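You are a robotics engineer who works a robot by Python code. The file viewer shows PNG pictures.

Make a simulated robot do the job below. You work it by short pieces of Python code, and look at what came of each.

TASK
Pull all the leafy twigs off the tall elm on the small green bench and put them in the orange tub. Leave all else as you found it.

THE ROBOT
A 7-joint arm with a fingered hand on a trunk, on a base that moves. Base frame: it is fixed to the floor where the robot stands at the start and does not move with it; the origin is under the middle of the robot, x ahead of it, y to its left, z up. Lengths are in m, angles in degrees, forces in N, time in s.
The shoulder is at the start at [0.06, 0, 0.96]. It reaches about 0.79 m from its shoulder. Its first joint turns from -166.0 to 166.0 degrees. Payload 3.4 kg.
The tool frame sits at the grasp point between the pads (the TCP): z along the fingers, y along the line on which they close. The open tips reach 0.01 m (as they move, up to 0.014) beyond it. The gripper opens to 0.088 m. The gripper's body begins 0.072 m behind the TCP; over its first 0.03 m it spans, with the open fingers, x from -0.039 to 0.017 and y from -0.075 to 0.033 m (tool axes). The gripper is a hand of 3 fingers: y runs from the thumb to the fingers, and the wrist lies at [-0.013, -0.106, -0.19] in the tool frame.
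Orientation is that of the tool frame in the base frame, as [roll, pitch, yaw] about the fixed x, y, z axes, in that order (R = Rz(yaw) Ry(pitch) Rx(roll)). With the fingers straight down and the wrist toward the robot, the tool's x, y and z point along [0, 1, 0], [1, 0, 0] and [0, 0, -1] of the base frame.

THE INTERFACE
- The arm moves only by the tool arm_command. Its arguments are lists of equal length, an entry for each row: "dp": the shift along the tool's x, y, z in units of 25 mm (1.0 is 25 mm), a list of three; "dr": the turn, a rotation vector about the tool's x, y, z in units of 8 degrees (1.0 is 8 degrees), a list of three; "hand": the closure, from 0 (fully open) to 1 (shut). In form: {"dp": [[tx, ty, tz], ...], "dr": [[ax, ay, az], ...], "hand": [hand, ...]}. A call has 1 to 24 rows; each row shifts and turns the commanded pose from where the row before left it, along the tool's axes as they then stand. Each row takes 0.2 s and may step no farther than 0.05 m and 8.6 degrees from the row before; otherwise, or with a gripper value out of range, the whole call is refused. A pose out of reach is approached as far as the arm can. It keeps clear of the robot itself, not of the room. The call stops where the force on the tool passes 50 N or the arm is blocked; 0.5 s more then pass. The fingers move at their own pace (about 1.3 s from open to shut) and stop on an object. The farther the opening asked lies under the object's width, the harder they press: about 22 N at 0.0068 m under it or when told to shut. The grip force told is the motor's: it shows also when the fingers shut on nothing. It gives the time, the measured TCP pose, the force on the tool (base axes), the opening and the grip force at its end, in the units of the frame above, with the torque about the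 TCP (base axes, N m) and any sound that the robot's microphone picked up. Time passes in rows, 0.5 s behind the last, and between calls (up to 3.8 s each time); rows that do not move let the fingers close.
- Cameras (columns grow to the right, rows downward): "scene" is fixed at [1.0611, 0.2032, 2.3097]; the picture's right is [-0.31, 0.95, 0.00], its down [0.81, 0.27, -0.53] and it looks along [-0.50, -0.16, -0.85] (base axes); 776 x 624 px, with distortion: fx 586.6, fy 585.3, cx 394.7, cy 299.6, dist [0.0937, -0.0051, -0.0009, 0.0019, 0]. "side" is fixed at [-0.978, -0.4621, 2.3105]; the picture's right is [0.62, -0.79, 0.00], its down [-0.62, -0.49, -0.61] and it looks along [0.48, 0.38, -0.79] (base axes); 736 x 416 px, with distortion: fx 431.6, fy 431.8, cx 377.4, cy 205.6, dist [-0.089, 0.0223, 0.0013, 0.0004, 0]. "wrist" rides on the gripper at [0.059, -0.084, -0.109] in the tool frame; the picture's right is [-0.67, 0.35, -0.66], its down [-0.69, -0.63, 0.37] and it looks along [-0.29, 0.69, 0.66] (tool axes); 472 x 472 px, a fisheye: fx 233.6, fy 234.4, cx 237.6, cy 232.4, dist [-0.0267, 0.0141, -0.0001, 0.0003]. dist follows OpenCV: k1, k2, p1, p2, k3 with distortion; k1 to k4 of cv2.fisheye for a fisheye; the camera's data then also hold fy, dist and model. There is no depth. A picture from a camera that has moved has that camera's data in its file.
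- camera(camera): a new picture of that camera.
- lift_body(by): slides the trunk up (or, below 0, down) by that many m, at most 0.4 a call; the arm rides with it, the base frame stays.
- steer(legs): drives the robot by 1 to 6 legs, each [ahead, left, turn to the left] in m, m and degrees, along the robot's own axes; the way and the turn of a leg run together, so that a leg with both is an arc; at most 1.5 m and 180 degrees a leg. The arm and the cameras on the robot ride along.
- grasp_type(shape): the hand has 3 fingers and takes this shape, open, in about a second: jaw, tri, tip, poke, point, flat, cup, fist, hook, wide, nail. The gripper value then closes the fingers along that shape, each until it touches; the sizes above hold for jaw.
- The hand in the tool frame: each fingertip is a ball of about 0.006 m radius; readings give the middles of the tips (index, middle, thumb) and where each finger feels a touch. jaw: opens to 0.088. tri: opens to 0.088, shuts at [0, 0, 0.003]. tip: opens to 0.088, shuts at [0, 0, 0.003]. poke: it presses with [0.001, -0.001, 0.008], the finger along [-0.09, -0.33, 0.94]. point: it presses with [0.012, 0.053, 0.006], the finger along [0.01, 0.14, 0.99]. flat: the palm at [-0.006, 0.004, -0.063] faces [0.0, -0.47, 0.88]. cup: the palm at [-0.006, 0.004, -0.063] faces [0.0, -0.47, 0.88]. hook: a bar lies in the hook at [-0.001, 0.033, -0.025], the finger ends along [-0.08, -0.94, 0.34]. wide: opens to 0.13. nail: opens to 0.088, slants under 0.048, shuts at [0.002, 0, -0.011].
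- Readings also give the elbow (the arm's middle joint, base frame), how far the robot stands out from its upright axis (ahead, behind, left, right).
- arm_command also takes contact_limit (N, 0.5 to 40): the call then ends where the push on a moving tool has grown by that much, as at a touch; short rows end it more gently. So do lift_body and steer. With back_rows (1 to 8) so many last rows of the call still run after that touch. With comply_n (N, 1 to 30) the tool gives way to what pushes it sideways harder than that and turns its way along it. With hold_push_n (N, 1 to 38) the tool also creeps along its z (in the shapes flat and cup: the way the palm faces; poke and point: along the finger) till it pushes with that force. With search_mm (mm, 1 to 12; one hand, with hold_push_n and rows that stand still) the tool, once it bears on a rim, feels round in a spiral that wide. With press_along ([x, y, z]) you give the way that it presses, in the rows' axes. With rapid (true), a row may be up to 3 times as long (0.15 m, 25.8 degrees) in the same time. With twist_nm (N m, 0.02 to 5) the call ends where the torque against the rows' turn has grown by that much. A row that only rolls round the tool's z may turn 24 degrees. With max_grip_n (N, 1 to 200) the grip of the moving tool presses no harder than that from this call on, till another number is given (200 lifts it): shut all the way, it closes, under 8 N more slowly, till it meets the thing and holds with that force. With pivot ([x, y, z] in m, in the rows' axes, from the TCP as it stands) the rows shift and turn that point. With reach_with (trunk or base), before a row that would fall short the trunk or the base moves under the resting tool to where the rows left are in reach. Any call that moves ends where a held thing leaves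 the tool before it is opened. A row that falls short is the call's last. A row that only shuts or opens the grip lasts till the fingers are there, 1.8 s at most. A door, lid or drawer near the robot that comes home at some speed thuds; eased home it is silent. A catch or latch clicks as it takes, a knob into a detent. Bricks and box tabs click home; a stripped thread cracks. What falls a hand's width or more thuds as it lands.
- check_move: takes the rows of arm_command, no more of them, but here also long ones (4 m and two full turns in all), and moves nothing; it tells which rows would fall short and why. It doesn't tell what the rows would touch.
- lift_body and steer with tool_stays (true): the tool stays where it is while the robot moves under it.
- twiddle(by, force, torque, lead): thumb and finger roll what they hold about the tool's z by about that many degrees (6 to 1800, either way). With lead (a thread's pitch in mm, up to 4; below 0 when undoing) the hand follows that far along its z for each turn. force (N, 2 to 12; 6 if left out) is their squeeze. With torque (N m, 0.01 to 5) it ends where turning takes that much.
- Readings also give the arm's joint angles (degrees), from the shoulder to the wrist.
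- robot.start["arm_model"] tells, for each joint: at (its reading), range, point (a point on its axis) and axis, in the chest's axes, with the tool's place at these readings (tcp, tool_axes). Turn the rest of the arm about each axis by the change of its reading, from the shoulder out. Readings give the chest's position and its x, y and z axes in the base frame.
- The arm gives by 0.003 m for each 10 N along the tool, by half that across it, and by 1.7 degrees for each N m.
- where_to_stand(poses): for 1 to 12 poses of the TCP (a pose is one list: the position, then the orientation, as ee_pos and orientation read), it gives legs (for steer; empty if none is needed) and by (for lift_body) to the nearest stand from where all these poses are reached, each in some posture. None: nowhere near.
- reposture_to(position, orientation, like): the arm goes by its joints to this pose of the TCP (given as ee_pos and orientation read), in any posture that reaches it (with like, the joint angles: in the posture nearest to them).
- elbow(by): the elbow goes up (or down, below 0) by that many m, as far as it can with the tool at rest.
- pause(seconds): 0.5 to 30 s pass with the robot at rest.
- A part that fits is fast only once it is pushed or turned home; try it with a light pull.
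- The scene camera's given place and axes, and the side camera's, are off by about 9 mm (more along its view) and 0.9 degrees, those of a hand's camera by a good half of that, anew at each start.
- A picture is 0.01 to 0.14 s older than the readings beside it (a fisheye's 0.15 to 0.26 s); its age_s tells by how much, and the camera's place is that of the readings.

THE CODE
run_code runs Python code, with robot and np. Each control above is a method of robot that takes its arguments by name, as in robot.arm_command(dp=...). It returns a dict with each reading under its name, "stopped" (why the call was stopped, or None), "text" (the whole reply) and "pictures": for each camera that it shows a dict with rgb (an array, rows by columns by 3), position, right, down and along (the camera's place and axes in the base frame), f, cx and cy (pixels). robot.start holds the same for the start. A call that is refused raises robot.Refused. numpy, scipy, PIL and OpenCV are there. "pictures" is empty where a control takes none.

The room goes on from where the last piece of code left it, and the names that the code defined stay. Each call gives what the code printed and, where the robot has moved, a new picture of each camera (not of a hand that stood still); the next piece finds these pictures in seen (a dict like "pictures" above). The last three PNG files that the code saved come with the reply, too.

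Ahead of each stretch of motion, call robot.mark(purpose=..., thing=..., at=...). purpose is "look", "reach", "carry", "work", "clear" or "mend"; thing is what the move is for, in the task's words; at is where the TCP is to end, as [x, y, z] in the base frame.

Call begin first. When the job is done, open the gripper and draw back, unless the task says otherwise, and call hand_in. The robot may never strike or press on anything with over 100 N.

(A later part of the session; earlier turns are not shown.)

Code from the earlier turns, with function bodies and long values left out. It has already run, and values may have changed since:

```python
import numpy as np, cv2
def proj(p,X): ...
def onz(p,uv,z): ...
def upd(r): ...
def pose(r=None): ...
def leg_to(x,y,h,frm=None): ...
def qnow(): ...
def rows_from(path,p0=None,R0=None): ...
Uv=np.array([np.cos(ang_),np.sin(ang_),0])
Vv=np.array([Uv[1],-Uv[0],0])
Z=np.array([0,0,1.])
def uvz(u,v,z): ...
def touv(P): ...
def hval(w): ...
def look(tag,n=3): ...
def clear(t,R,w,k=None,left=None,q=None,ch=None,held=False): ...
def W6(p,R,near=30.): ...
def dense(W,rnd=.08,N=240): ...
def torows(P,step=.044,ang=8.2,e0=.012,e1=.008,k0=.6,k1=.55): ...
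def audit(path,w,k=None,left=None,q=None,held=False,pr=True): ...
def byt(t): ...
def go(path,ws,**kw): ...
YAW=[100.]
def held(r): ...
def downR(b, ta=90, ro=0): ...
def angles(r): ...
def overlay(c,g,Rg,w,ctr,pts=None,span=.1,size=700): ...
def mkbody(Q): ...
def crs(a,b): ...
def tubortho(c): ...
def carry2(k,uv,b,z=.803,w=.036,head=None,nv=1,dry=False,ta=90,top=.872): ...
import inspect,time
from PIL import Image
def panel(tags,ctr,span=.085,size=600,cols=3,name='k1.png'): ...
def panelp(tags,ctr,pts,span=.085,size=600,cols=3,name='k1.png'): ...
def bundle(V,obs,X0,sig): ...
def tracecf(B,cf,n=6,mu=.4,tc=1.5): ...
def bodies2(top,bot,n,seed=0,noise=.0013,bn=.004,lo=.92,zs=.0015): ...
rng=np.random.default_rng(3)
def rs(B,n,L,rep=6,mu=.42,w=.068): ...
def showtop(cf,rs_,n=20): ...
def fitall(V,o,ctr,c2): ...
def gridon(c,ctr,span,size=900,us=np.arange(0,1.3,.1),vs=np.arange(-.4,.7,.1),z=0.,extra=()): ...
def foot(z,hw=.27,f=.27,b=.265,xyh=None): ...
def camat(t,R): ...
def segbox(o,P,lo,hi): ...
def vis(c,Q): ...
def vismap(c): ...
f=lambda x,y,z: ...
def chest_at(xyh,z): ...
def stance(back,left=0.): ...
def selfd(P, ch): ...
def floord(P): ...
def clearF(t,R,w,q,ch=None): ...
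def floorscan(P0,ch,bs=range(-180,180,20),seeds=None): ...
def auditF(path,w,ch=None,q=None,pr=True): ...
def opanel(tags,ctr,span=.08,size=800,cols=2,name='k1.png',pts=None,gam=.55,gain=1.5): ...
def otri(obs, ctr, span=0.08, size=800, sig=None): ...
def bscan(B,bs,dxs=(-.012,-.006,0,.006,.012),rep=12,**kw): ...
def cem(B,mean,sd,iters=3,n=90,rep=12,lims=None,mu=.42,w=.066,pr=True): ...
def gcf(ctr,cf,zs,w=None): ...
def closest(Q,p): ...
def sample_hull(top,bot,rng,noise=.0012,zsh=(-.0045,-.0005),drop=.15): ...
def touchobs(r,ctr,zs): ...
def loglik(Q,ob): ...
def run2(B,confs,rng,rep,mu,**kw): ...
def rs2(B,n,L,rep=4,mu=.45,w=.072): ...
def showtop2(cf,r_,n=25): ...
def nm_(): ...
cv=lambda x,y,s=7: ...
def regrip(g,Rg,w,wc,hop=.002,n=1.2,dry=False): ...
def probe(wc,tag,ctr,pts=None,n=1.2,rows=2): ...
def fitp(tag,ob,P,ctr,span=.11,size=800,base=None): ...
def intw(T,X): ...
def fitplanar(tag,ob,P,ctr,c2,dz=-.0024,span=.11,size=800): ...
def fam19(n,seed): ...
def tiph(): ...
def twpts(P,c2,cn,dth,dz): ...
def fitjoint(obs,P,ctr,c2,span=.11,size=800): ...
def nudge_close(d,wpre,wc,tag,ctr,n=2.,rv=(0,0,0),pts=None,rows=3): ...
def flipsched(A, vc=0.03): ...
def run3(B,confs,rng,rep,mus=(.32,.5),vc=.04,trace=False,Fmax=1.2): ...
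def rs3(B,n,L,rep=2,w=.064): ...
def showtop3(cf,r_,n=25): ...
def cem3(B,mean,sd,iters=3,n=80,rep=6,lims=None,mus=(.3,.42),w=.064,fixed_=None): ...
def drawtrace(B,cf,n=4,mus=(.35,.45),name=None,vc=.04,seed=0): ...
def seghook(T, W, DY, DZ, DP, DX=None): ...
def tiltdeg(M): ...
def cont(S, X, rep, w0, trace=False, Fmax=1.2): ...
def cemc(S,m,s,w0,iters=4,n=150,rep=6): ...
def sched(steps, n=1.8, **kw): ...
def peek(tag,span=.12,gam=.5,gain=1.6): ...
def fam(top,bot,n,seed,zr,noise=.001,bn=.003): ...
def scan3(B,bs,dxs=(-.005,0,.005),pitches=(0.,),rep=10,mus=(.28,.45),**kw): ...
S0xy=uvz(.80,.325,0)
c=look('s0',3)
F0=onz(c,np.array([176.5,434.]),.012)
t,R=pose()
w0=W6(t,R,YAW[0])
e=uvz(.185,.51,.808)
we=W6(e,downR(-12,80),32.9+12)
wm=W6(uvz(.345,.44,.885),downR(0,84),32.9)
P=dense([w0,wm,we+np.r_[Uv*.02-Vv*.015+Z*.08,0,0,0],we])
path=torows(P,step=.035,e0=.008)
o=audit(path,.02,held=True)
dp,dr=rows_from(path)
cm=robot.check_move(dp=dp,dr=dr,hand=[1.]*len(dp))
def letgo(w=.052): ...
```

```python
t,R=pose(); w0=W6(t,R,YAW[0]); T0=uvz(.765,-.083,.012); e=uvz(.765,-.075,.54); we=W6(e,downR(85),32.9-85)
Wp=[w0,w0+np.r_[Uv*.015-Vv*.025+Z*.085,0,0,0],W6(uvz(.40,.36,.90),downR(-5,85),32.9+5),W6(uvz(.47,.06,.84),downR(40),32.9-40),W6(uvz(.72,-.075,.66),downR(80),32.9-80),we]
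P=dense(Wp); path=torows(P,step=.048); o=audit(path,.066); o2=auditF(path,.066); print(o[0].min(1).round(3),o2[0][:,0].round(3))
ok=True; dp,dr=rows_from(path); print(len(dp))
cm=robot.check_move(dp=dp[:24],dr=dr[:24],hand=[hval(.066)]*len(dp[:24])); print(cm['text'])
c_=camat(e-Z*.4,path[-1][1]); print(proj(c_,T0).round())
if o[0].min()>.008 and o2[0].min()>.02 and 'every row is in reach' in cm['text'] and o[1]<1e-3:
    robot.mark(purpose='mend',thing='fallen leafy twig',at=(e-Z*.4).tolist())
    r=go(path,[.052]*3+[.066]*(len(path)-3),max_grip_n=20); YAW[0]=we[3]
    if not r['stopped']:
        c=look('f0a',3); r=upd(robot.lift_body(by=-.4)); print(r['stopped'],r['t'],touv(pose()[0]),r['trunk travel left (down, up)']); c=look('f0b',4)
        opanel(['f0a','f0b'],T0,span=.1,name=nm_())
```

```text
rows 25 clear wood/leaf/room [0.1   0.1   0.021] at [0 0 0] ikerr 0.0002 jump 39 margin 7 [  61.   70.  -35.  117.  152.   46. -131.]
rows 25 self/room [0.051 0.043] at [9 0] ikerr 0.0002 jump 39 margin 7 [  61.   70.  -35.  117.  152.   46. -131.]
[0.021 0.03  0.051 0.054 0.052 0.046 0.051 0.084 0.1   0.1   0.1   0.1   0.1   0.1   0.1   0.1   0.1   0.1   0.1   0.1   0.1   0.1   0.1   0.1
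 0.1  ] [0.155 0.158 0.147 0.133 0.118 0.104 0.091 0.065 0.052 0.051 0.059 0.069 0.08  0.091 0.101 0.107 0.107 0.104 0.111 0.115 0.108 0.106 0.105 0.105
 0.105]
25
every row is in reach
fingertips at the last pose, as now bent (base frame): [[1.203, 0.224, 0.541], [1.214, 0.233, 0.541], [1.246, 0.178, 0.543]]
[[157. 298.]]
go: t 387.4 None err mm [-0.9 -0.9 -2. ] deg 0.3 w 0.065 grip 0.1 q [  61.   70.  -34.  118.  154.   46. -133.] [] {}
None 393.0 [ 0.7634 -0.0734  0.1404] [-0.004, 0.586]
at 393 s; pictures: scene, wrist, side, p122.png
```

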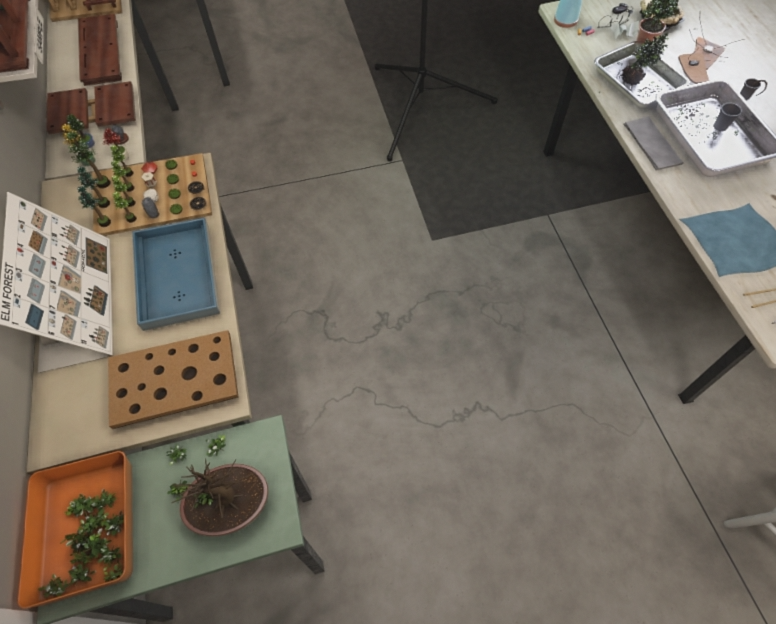

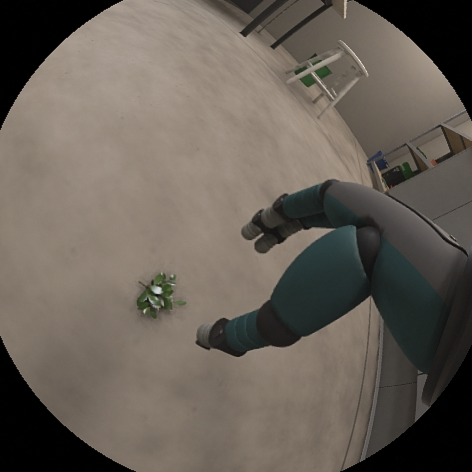

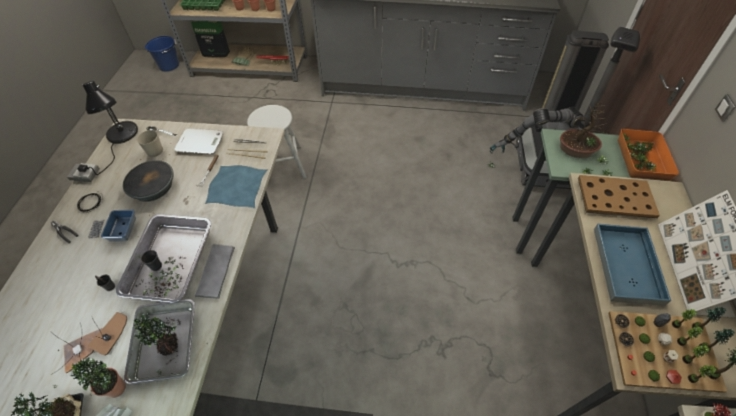

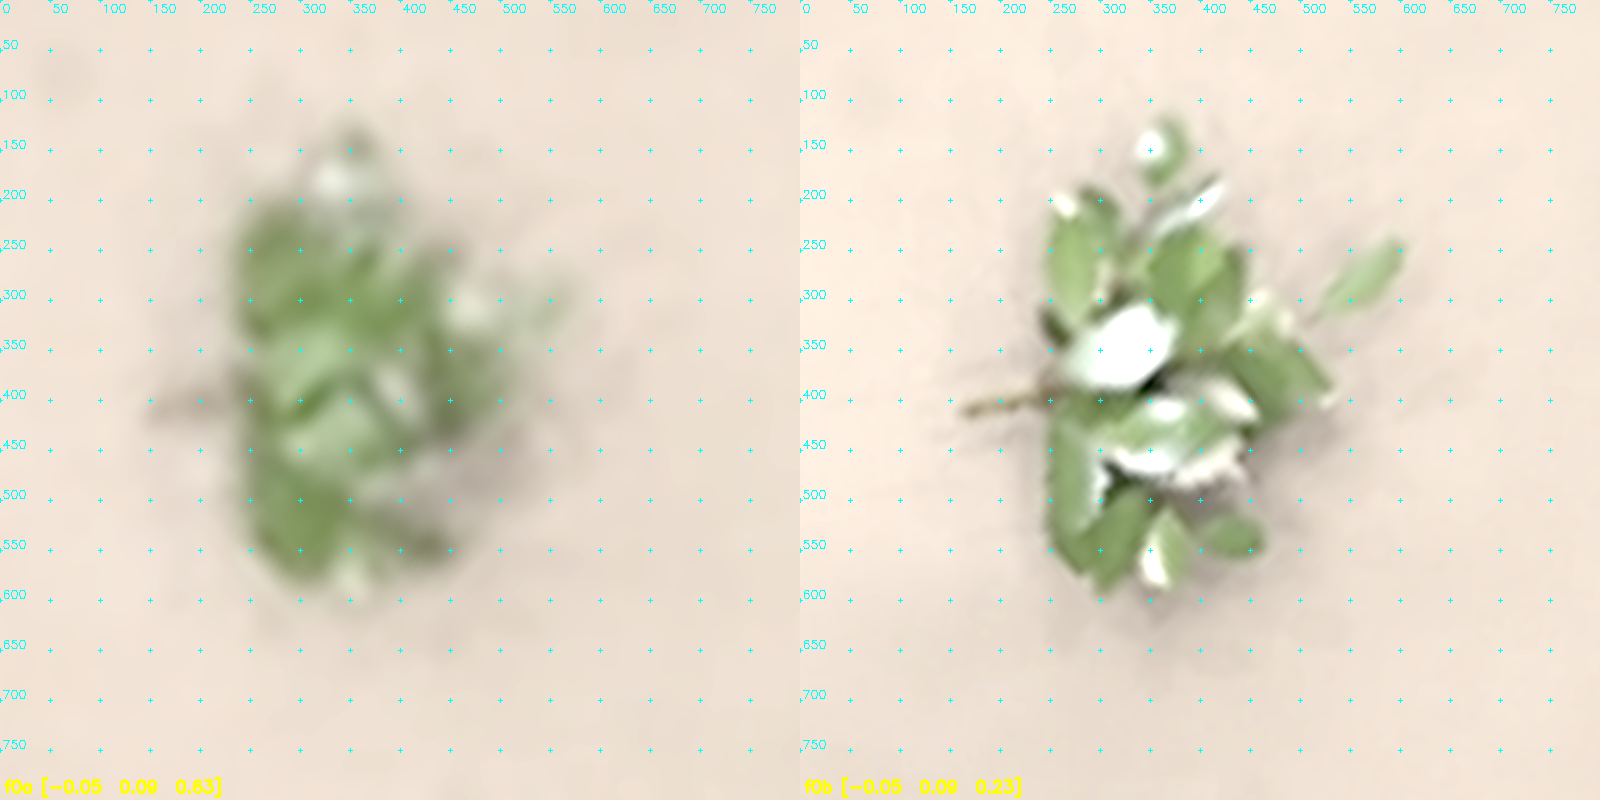

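```python
T0=uvz(.761,-.086,.012); t,R=pose(); w0=W6(t,R,YAW[0]); print(np.degrees(qnow()).round())
for b in (-20,-5,10,30,50,70,100,120,140,160,175,190):
    g=T0.copy(); g[2]=.011; P=dense([w0,W6(g+Z*.04,downR(b),32.9-b),W6(g,downR(b),32.9-b)]); path=torows(P,step=.03); o=auditF(path,.066,pr=False)
    dp,dr=rows_from(path); cm=robot.check_move(dp=dp,dr=dr,hand=[hval(.066)]*len(dp)); print(b,len(path),'err %.4f jump %.0f'%o[1:3],o[0][:,0].min().round(3),np.degrees(o[3]).round(),cm['text'].split('\n')[0][:230])
```

```text
[  62.   69.  -33.  118.  154.   45. -134.]
-20 16 err 0.0002 jump 13 -0.003 [  98.  117.  -33.   18.   68.   77. -145.] every row is in reach
-5 14 err 0.0001 jump 10 0.029 [  89.  108.  -37.   43.   88.   71. -149.] every row is in reach
10 12 err 0.0001 jump 9 0.041 [  84.  105.  -38.   57.  102.   68. -148.] every row is in reach
30 9 err 0.0001 jump 9 0.05 [  79.  102.  -37.   70.  119.   63. -146.] every row is in reach
50 7 err 0.0001 jump 8 0.058 [  74.   99.  -34.   81.  135.   57. -142.] every row is in reach
70 6 err 0.0000 jump 7 0.05 [  71.   96.  -30.   88.  151.   49. -139.] every row is in reach
100 6 err 0.0129 jump 44 -0.024 [ 32. 118. -51.  92. 164.  38. -73.] would fall short: row 3, 4, 5, 6 (row 3: joint 5 at its end (1 is at the shoulder); short by 0.007 m and 1.0 degrees; another posture of the arm reaches the last pose; with reach_with the robot looks for a place from which the row
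120 7 err 0.0002 jump 23 0.004 [ 35. 110. -45.  90. 164.  20. -65.] every row is in reach
140 9 err 0.0002 jump 12 0.036 [ 44. 101. -37.  85. 164.   0. -62.] every row is in reach
160 12 err 0.0001 jump 9 0.053 [ 53.  97. -30.  76. 163. -19. -55.] every row is in reach
175 14 err 0.0001 jump 8 0.058 [ 60.  97. -23.  67. 161. -33. -48.] every row is in reach
190 16 err 0.0001 jump 8 0.055 [ 68.  98. -17.  57. 160. -47. -42.] every row is in reach
at 393 s; pictures: scene, wrist, side
```

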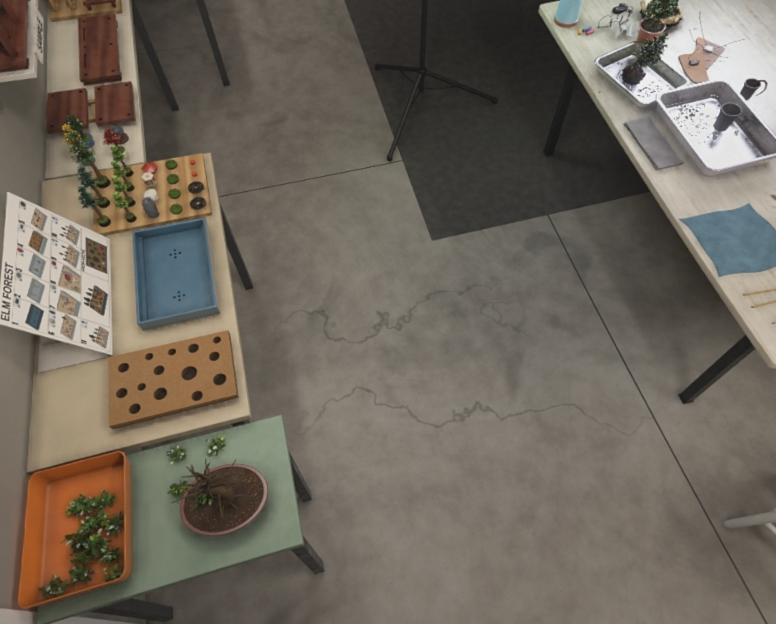

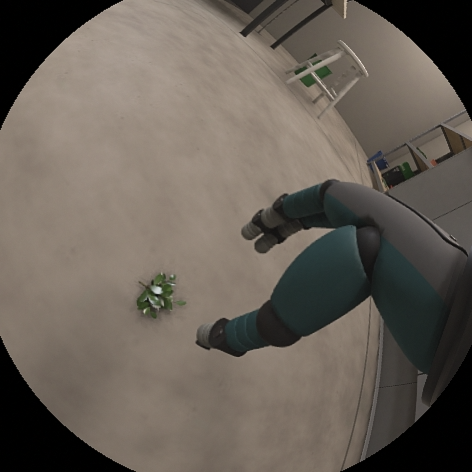

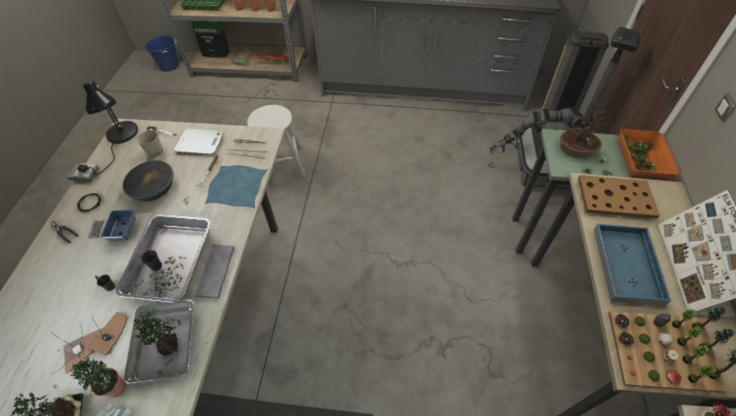

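```python
top0=np.array([(-30,1.5,1),(-18,-26,6),(-4,-35,6),(2,-27,8),(22,-14,22),(16,0,9),(8,18,6),(-5,24,5),(-12,24,5),(-19,18,5),(-3,-14,19),(0,3,18),(-12,-5,12)])*1e-3; bot0=np.array([(-26,1,0),(-4,-24,0),(2,14,0),(8,-6,0)])*1e-3; c0=np.array([-.005,-.004,0]); ctr0=np.array([.765,-.083])+c0[:2]
def famz(top,bot,n,seed,zn):
    rg_=np.random.default_rng(seed); out=[]
    for i in range(n):
        T=top+rg_.normal(size=top.shape)*[.001,.001,zn]; T[:,2]=np.maximum(T[:,2],0); T[0,2]=.001; out.append(mkbody(np.vstack([T,bot+np.c_[rg_.normal(size=(len(bot),2))*.003,np.zeros(len(bot))]])*[1,-1,1]))
    return out
B0=famz(top0-c0,bot0-c0,14,1,.003); bs=[-15,0,12,24,36,50,65,120,130,142,155,170,185,200,212]
s0=scan3(B0,bs,dxs=(-.006,0,.006),pitches=(-2.,2.),rep=14)
for b,x in zip(bs,s0): print(b,x.round(1))
```

```text
-15 [0.4 0.7 0.5 0.3 0.7 0.3]
0 [0.5 0.6 0.4 0.8 0.6 0.1]
12 [0.4 0.6 0.4 0.6 0.4 0.2]
24 [0.1 0.7 0.1 0.4 0.5 0.1]
36 [0.4 0.6 0.4 0.4 0.4 0.2]
50 [0.4 0.4 0.2 0.3 0.2 0.3]
65 [0.1 0.6 0.4 0.2 0.4 0.1]
120 [0.1 0.6 0.2 0.3 0.7 0.1]
130 [0.4 0.9 0.3 0.6 0.8 0.4]
142 [0.6 0.9 0.4 0.7 0.7 0.3]
155 [0.7 0.9 0.6 0.7 0.8 0.6]
170 [0.6 0.7 0.5 0.6 0.9 0.4]
185 [0.7 0.7 0.4 0.5 0.6 0.5]
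200 [0.2 0.6 0.4 0.1 0.5 0.4]
212 [0.2 0.3 0.4 0.1 0.5 0.5]
at 393 s; pictures: none, as the robot has not moved
```

```python
t,R=pose(); Re=downR(150); e=T0-Re[:,1]*.022; e[2]=.052
P=dense([W6(t,R,YAW[0]),W6(e+Z*.04,downR(135),32.9-135),W6(e,Re,32.9-150)]); path=torows(P,step=.03); o=auditF(path,.066)
dp,dr=rows_from(path); cm=robot.check_move(dp=dp,dr=dr,hand=[hval(.066)]*len(dp)); print(cm['text'])
if o[0].min()>.015 and 'every row is in reach' in cm['text']:
    robot.mark(purpose='mend',thing='fallen leafy twig',at=e.tolist())
    r=go(path,.066); YAW[0]=32.9-150; c=look('f0c',4); opanel(['f0b','f0c'],T0,name=nm_(),gam=.6,gain=1.35)
```

```text
rows 9 self/room [0.068 0.2  ] at [6 6] ikerr 0.0002 jump 13 margin 0 [ 43.  90. -33.  92. 164.  -9. -60.]
every row is in reach
fingertips at the last pose, as now bent (base frame): [[1.221, 0.227, 0.047], [1.233, 0.221, 0.047], [1.189, 0.155, 0.048]]
go: t 395.3 None err mm [-2.4 -0.2 -0.6] deg 0.4 w 0.065 grip 0.1 q [ 42.  90. -33.  91. 165.  -9. -60.] [] {}
at 395 s; pictures: scene, wrist, side, p123.png
```

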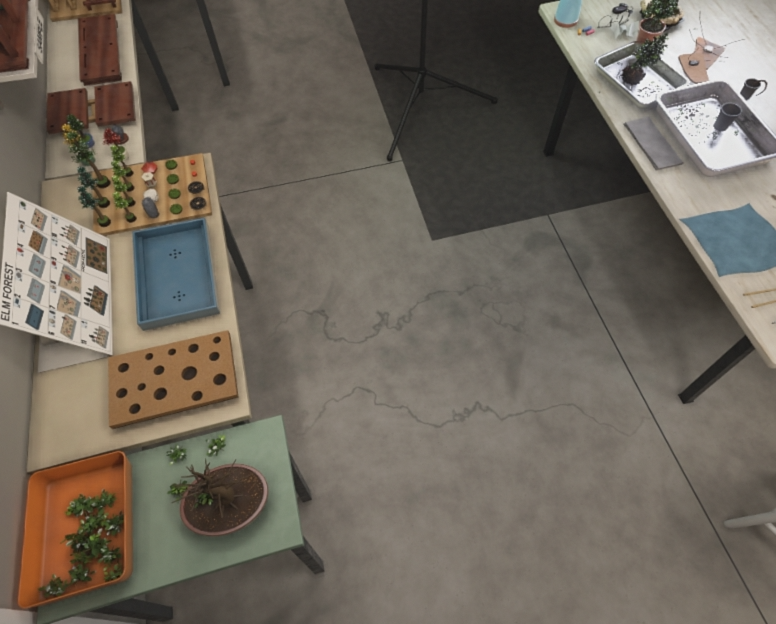

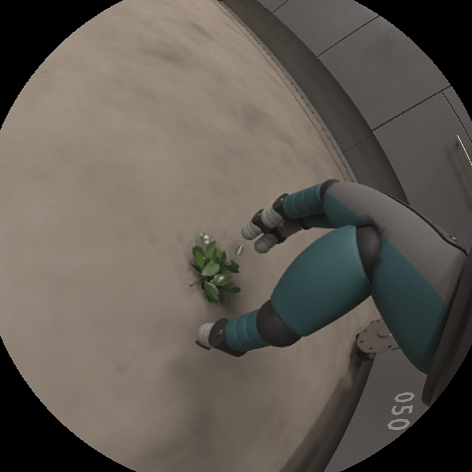

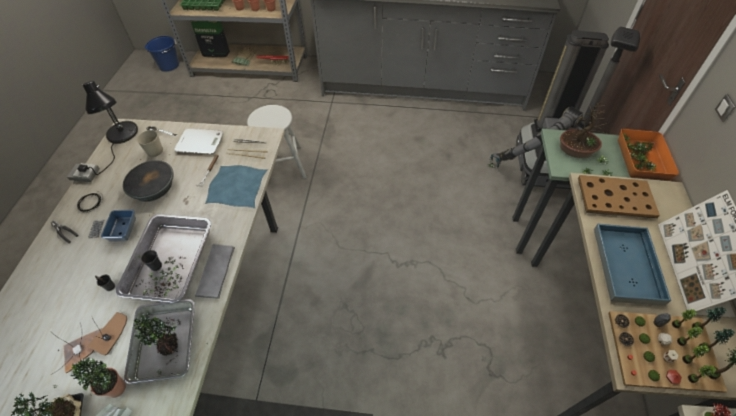

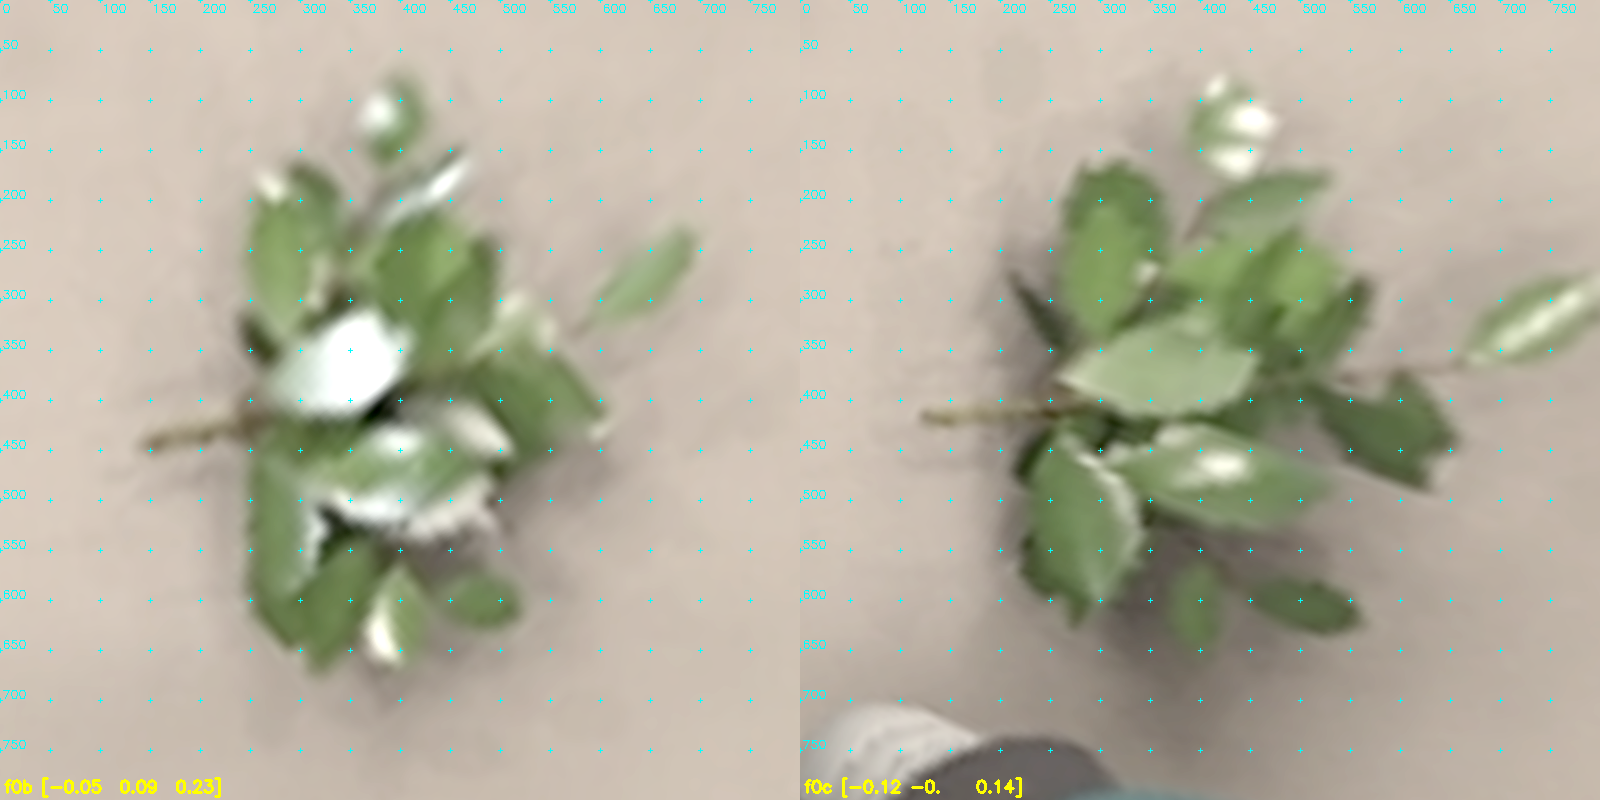

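```python
o0={'f0b':dict(stalk=(140,446),tipR=(698,230),topleaf=(402,75),leaf2=(468,153),leftup=(265,170),leftup2=(295,163),bottom=(317,677),bottom2=(393,668),rb=(523,612),right=(607,412),right2=(597,440),darkL=(243,313),midtop=(412,335),midlow=(515,455),g1=(445,215),g2=(490,235)),
'f0c':dict(stalk=(120,417),tipR=(815,275,15),topleaf=(422,75),leaf2=(533,178),leftup=(305,205,15),leftup2=(320,160,12),bottom=(275,630),bottom2=(398,662),rb=(563,622),right=(660,440),right2=(632,492,15),darkL=(210,272),midtop=(462,355,12),midlow=(532,485,15),g1=(490,230,12),g2=(570,280))}
P0w=otri(o0,T0)
```

```text
bottom [-6.4 24.9  3.3] {'f0b': [0, 0], 'f0c': [0, 0]}
bottom2 [-0.4 26.5 11.8] {'f0b': [0, 0], 'f0c': [0, 0]}
darkL [-14.1 -12.8   4.1] {'f0b': [2, -3], 'f0c': [-2, 3]}
g1 [  3.5 -16.   17.7] {'f0b': [0, -1], 'f0c': [-1, 1]}
g2 [  6.4 -11.2  23. ] {'f0b': [-1, 2], 'f0c': [1, -2]}
leaf2 [  5.1 -20.6  20.6] {'f0b': [1, -1], 'f0c': [-1, 1]}
leftup [-14.4 -19.6  18.8] {'f0b': [-1, 2], 'f0c': [6, -12]}
leftup2 [-10.5 -22.8  14.5] {'f0b': [1, -2], 'f0c': [-3, 5]}
midlow [10.8  6.8 15.3] {'f0b': [-2, 3], 'f0c': [9, -18]}
midtop [ 0.1 -4.  18.5] {'f0b': [0, -1], 'f0c': [-1, 2]}
rb [11.6 22.  16.4] {'f0b': [2, -3], 'f0c': [-2, 3]}
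right [18.8  3.8 18.9] {'f0b': [-1, 1], 'f0c': [1, -1]}
right2 [18.   6.4 17.9] {'f0b': [-2, 3], 'f0c': [10, -27]}
stalk [-25.1   2.2   6.8] {'f0b': [1, -1], 'f0c': [-1, 1]}
tipR [ 25.4 -10.7  25.8] {'f0b': [1, -1], 'f0c': [-4, 6]}
topleaf [  0.1 -31.7  14.1] {'f0b': [0, -1], 'f0c': [0, 1]}
{'f0b': [-3.0, 3.0], 'f0c': [3.0, -3.0]}
at 395 s; pictures: none, as the robot has not moved
```

```python
top0=np.array([touv(X)-[.761,-.086,0] for X in P0w.values()]+[(-.008,.012,.016),(-.015,.018,.007)]); bot0=np.array([(-.013,-.011,0),(-.006,.021,0),(.006,-.002,0)]); c0=np.array([-.001,-.002,0]); ctr0=np.array([.761,-.086])+c0[:2]
B0=fam(top0-c0,bot0-c0,14,1,(-.005,-.0025),noise=.0011); bs=[120,130,140,150,160,170,180,190,200,210]
s0=scan3(B0,bs,dxs=(-.008,-.004,0,.004,.008),pitches=(-2.,2.),rep=14)
for b,x in zip(bs,s0): print(b,x.round(1))
```

```text
120 [0.  0.3 0.8 0.9 0.9 0.1 0.2 0.4 0.8 0.7]
130 [0.1 0.3 0.9 0.9 0.9 0.4 0.6 0.6 0.9 0.7]
140 [0.4 0.6 0.9 1.  0.9 0.2 0.9 0.9 0.6 0.6]
150 [0.4 0.9 0.9 0.8 0.8 0.5 0.6 0.8 0.6 0.4]
160 [0.  0.6 0.9 0.9 0.9 0.2 0.6 0.4 0.9 0.6]
170 [0.1 0.3 0.9 0.9 0.8 0.1 0.4 0.6 0.8 0.6]
180 [0.3 0.3 0.8 0.6 0.4 0.1 0.4 0.5 0.8 0.5]
190 [0.  0.4 0.8 0.8 0.1 0.1 0.1 0.5 0.6 0.4]
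200 [0.1 0.7 0.9 0.4 0.1 0.1 0.4 0.6 0.9 0.3]
210 [0.4 0.8 0.6 0.4 0.  0.2 0.4 0.5 0.3 0.1]
at 395 s; pictures: none, as the robot has not moved
```

```python
t0=time.time(); f0=cem3(B0,dict(b=148,dx=.003,pitch=-2,w1=.031,w2=.019,dz=.014,sy=0),dict(b=8,dx=.003,pitch=2,w1=.005,w2=.004,dz=.004,sy=.005),3,n=70,rep=10,mus=(.28,.5),w=.066,fixed_=dict(dp=0.)); print((run3(B0,[f0],rng,100,(.28,.5))>0).mean(),time.time()-t0)
drawtrace(B0,f0,4,mus=(.3,.5))
```

```text
0 mean 0.76 elite 1.00 {'b': (150.0, 8.4), 'dx': (2.8, 2.6), 'pitch': (-1.7, 1.8), 'w1': (29.9, 4.7), 'w2': (17.9, 3.8), 'dz': (11.4, 3.0), 'sy': (0.3, 4.7)}
1 mean 0.85 elite 1.00 {'b': (150.8, 7.3), 'dx': (3.0, 1.8), 'pitch': (-1.2, 1.6), 'w1': (28.5, 4.3), 'w2': (19.5, 3.2), 'dz': (11.5, 2.5), 'sy': (2.0, 3.8)}
2 mean 0.89 elite 1.00 {'b': (147.2, 6.2), 'dx': (2.7, 1.5), 'pitch': (-0.8, 1.4), 'w1': (26.4, 3.9), 'w2': (18.5, 2.7), 'dz': (12.3, 2.4), 'sy': (-0.2, 3.4)}
0.99 65.97238397598267
at 395 s; pictures: p124.png
```

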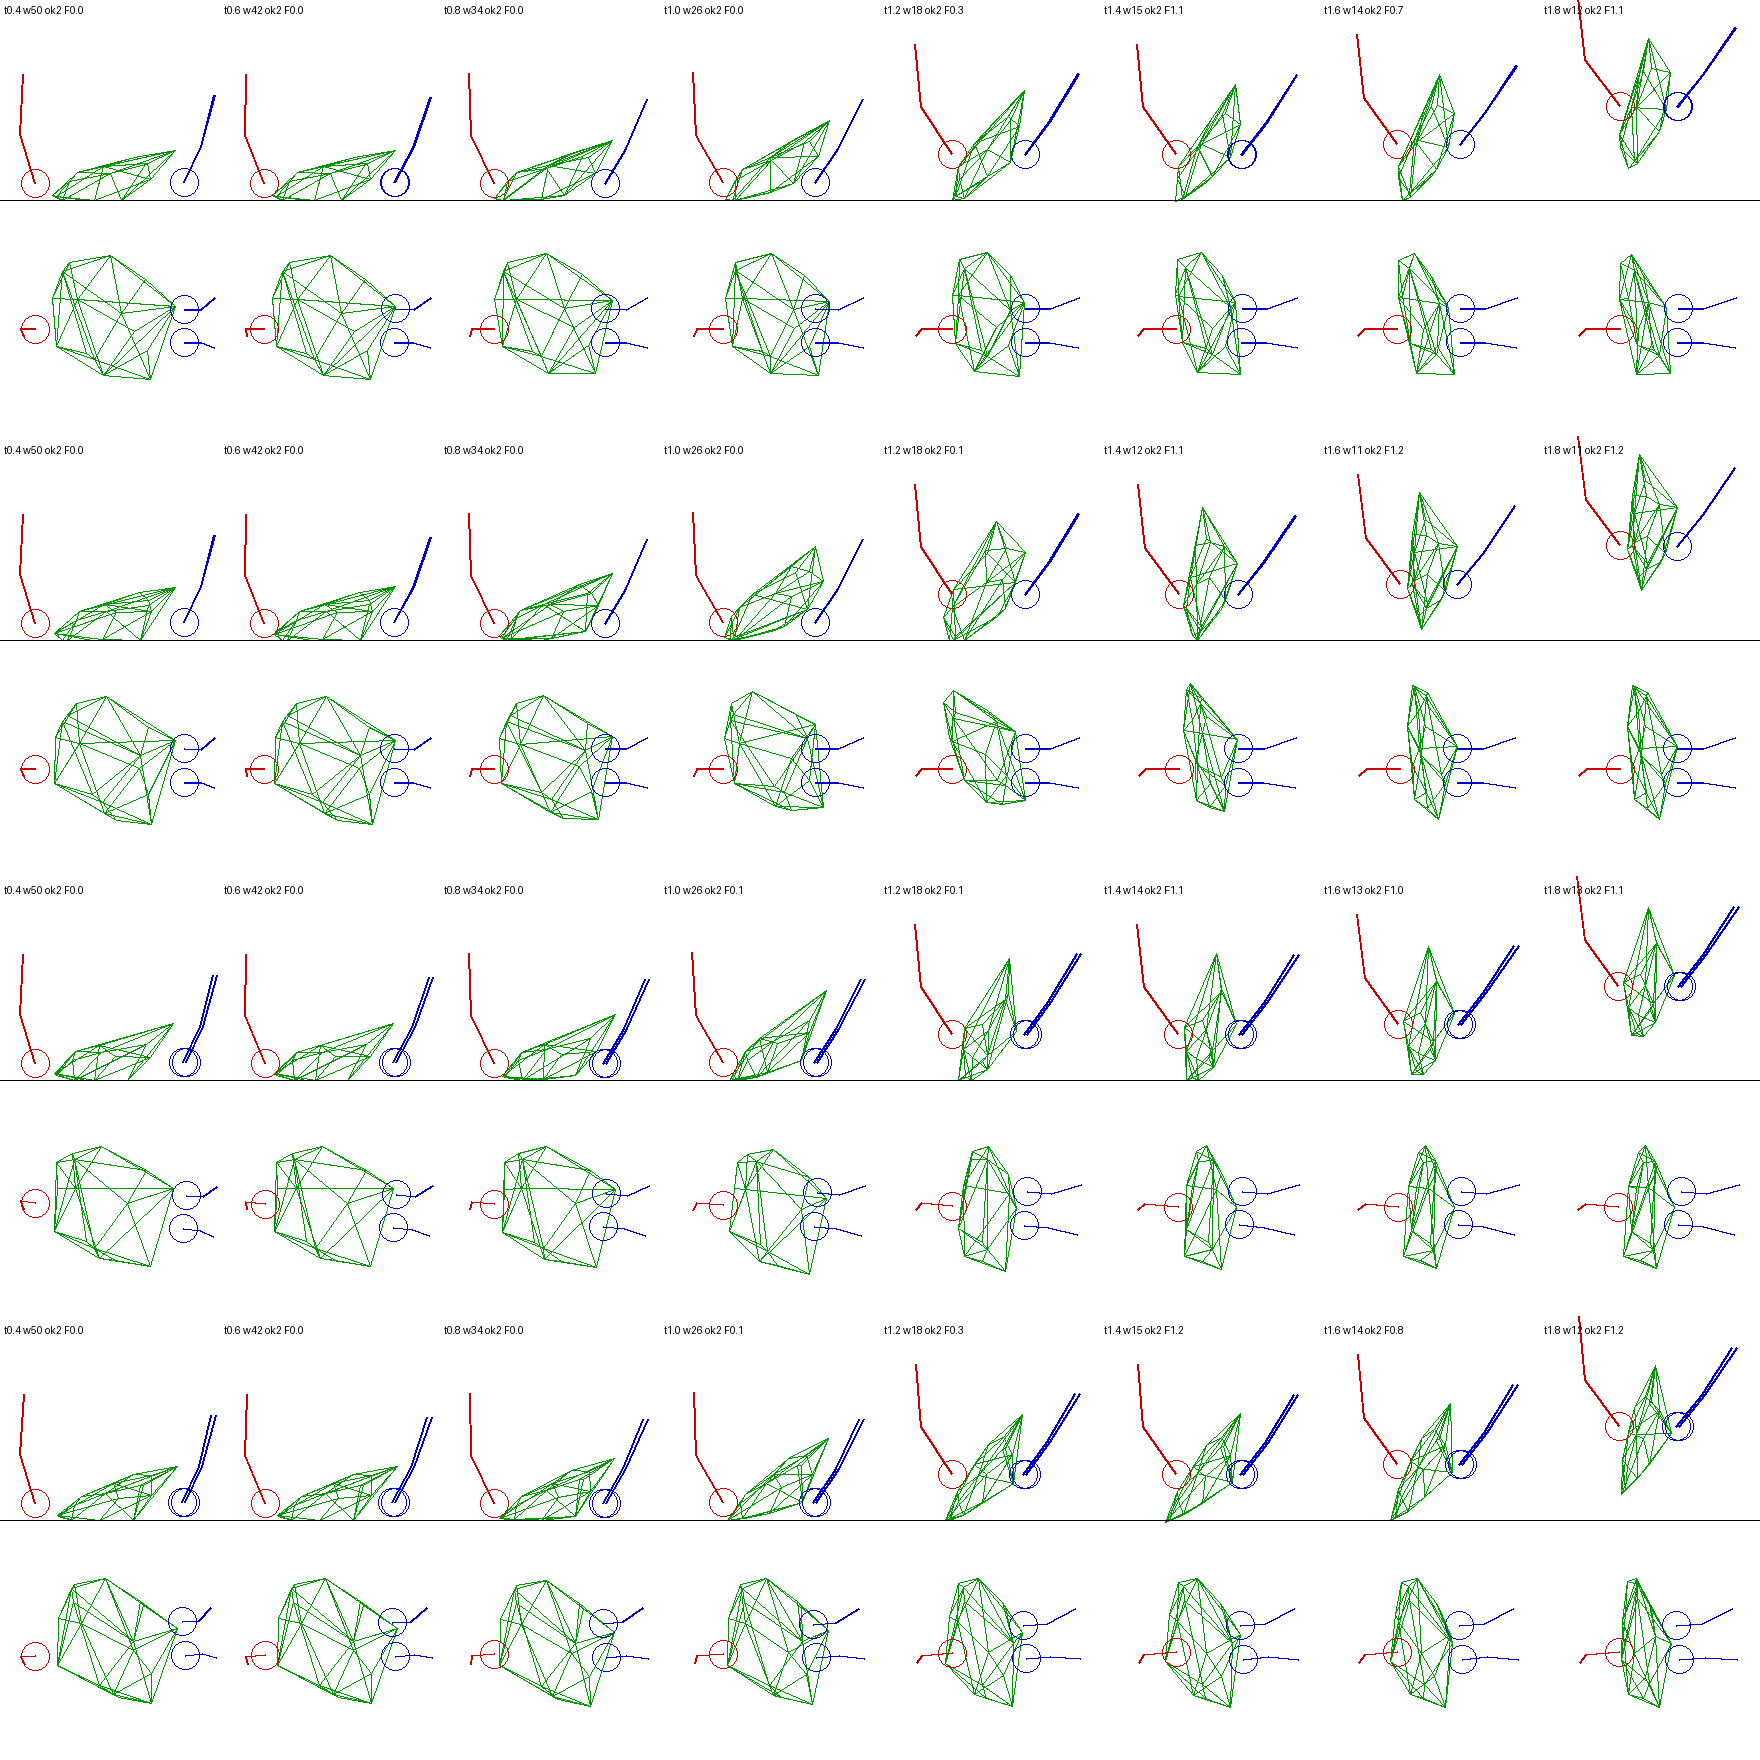

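```python
def godown(g,Rg,w,b,h=.03,aud=None):
    t,R=pose(); wg=W6(g,Rg,32.9-b); W_=[W6(t,R,YAW[0])]+([wg+np.r_[0,0,h,0,0,0]] if t[2]-g[2]>h+.004 else [])+[wg+np.r_[0,0,.0015,0,0,0]]
    path=torows(dense(W_,rnd=.008),step=.016,e0=.01,e1=.004); (aud or auditF)(path,w); dp,dr=rows_from(path); cm=robot.check_move(dp=dp,dr=dr,hand=[hval(w)]*len(dp))
    if 'every row is in reach' not in cm['text']: print(cm['text']); return None
    robot.mark(purpose='mend',thing='fallen leafy twig',at=g.tolist())
    r=go(path,w,contact_limit=3.); YAW[0]=wg[3]; print('tips',tiph(),r.get('touch')); return r
def closelow(g,w,wc,n=2.):
    t,R=pose(); d=g-t; ws=list(np.arange(w-.009,wc+.003,-.009))+[wc,wc]
    r=upd(robot.arm_command(dp=[(d@R/.025).tolist()]+[[0,0,0]]*(len(ws)-1),dr=[[0,0,0]]*len(ws),hand=[hval(x) for x in ws],max_grip_n=n)); angles(r); print(r['fingertips'],r['t'],r['stopped'],'tips',tiph()); return r
cf=dict(b=149.,dx=.0027,dy=0.,pitch=-.8,tilt=0.,up=.0016,w=.064); g,Rg=gcf(ctr0,cf,.0003,w=.04); print(touv(g))
r=godown(g,Rg,.064,149)
if r and not r['stopped']:
    c=look('f0d',2); r=closelow(g,.064,.028); peek('f0e')
```

```text
[ 0.7586 -0.0903  0.0117]
rows 5 self/room [0.042 0.213] at [4 0] ikerr 0.0002 jump 3 margin 0 [ 47. 100. -34.  80. 164. -10. -59.]
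go: t 397.8 None err mm [ 2.2  0.4 -2.4] deg 0.2 w 0.0635 grip 0.1 q [ 49.  98. -32.  80. 154. -10. -51.] [] {}
tips [8.1 9.  8.1] None
w 0.0356 grip 2.1 F [-0.51, 0.19, 0.83] z 0.0140
   index {'p': [3.8, 19.4, 4.3], 'lat': -12, 'down': 4}
   middle None
   thumb {'p': [-1.1, -20.8, 7.5], 'lat': -19, 'down': 43}
[[0.0051, 0.0251, 0.0039], [-0.0091, 0.0249, 0.0037], [0.0005, -0.0253, 0.0033]] 400.6 None tips [10.4 10.6 10.4]
at 401 s; pictures: scene, wrist, side, p125.png
```

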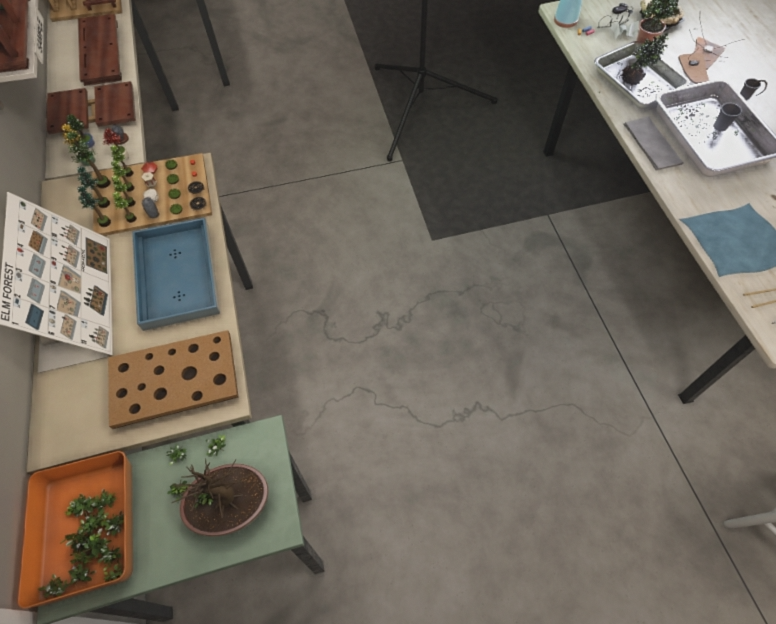

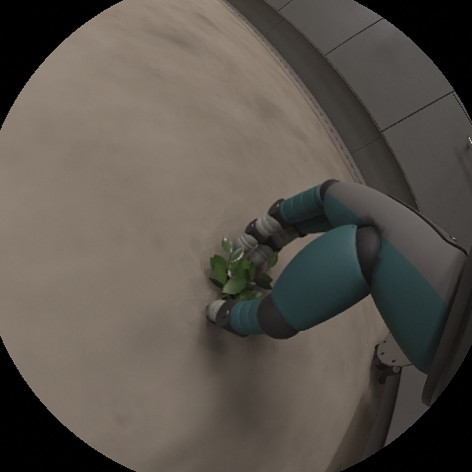

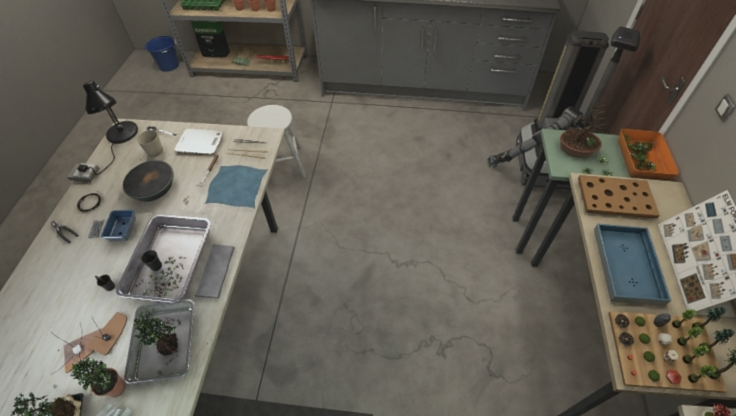

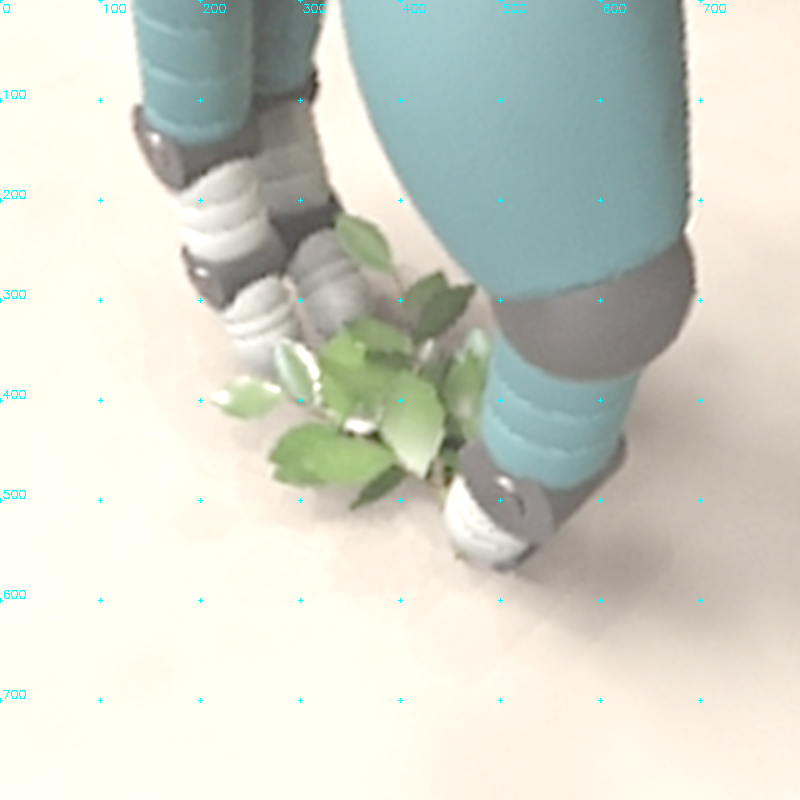

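```python
t,R=pose(); oe=dict(topleaf=(212,400),leaf2=(280,340),tipR=(338,215),darkL=(350,508),leftup2=(272,470),right=(442,273),midtop=(400,370))
dth,cn=fitplanar('f0e',oe,P0w,t,ctr0,dz=0.,span=.12)
W_=twpts(P0w,ctr0,cn,dth,-.0035); R0=downR(149)
print({n_:(((X-t)@R0*1000).round().astype(int)[:2].tolist(),round(X[2]*1000)) for n_,X in W_.items()})
ims=[]
for t_ in ('f0d','f0e'):
    im,v=overlay(byt(t_),t,R,.0356,t,list(twpts(P0w,ctr0,cn,dth,0).values()) if t_=='f0e' else list(P0w.values()),span=.1,size=850); ims.append(im)
Image.fromarray(np.hstack(ims)).save(nm_())
```

```text
f0e turn 0.8 shift [0.4 1.1] res [  2   1   3   2   2  15  -1  -1   1 -22  -8  10  -2  -3]
{'bottom': ([-22, -19], 0), 'bottom2': ([-27, -14], 8), 'darkL': ([14, -5], 1), 'g1': ([7, 11], 14), 'g2': ([2, 11], 20), 'leaf2': ([10, 15], 17), 'leftup': ([20, -2], 15), 'leftup2': ([20, 3], 11), 'midlow': ([-16, 6], 12), 'midtop': ([-1, 2], 15), 'rb': ([-29, -2], 13), 'right': ([-18, 14], 15), 'right2': ([-19, 12], 14), 'stalk': ([7, -23], 3), 'tipR': ([-9, 27], 22), 'topleaf': ([22, 17], 11)}
at 401 s; pictures: p126.png
```

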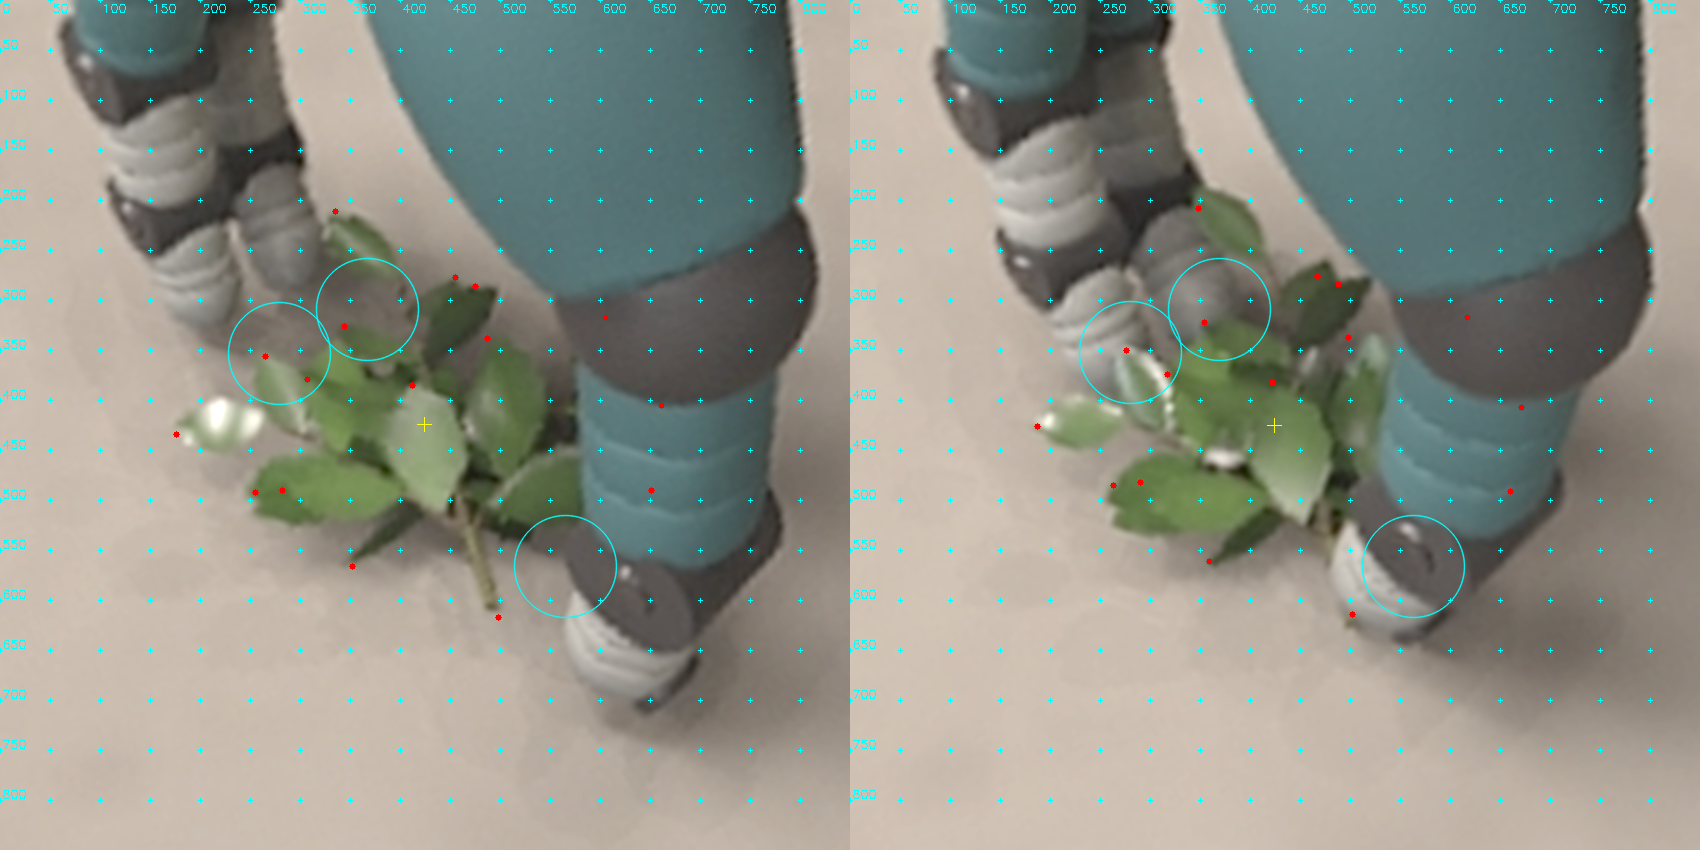

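```python
robot.mark(purpose='mend',thing='fallen leafy twig',at=(t-Z*.003).tolist())
r=sched([(0,0,0,.046),(-.0015,0,-.003,.046),(-.0015,0,-.003,.040),(-.0015,0,-.003,.033),(-.0015,0,-.003,.028),(-.0015,0,-.003,.028)],n=2.2); peek('f0f',gam=.6,gain=1.35)
```

```text
w 0.0424 grip 2.2 F [-0.12, 0.02, 1.02] z 0.0102
   index {'p': [4.1, 23.5, 3.1], 'lat': -8, 'down': 11}
   middle {'p': [-8.3, 21.8, 1.1], 'lat': 2, 'down': -22}
   thumb {'p': [1.8, -26.6, 6.9], 'lat': 63, 'down': 81}
[[0.0047, 0.0276, 0.0023], [-0.0085, 0.0269, 0.0032], [0.0006, -0.0272, 0.0031]] 403.2 None tips [8.2 7.3 6.8]
at 403 s; pictures: scene, wrist, side, p127.png
```

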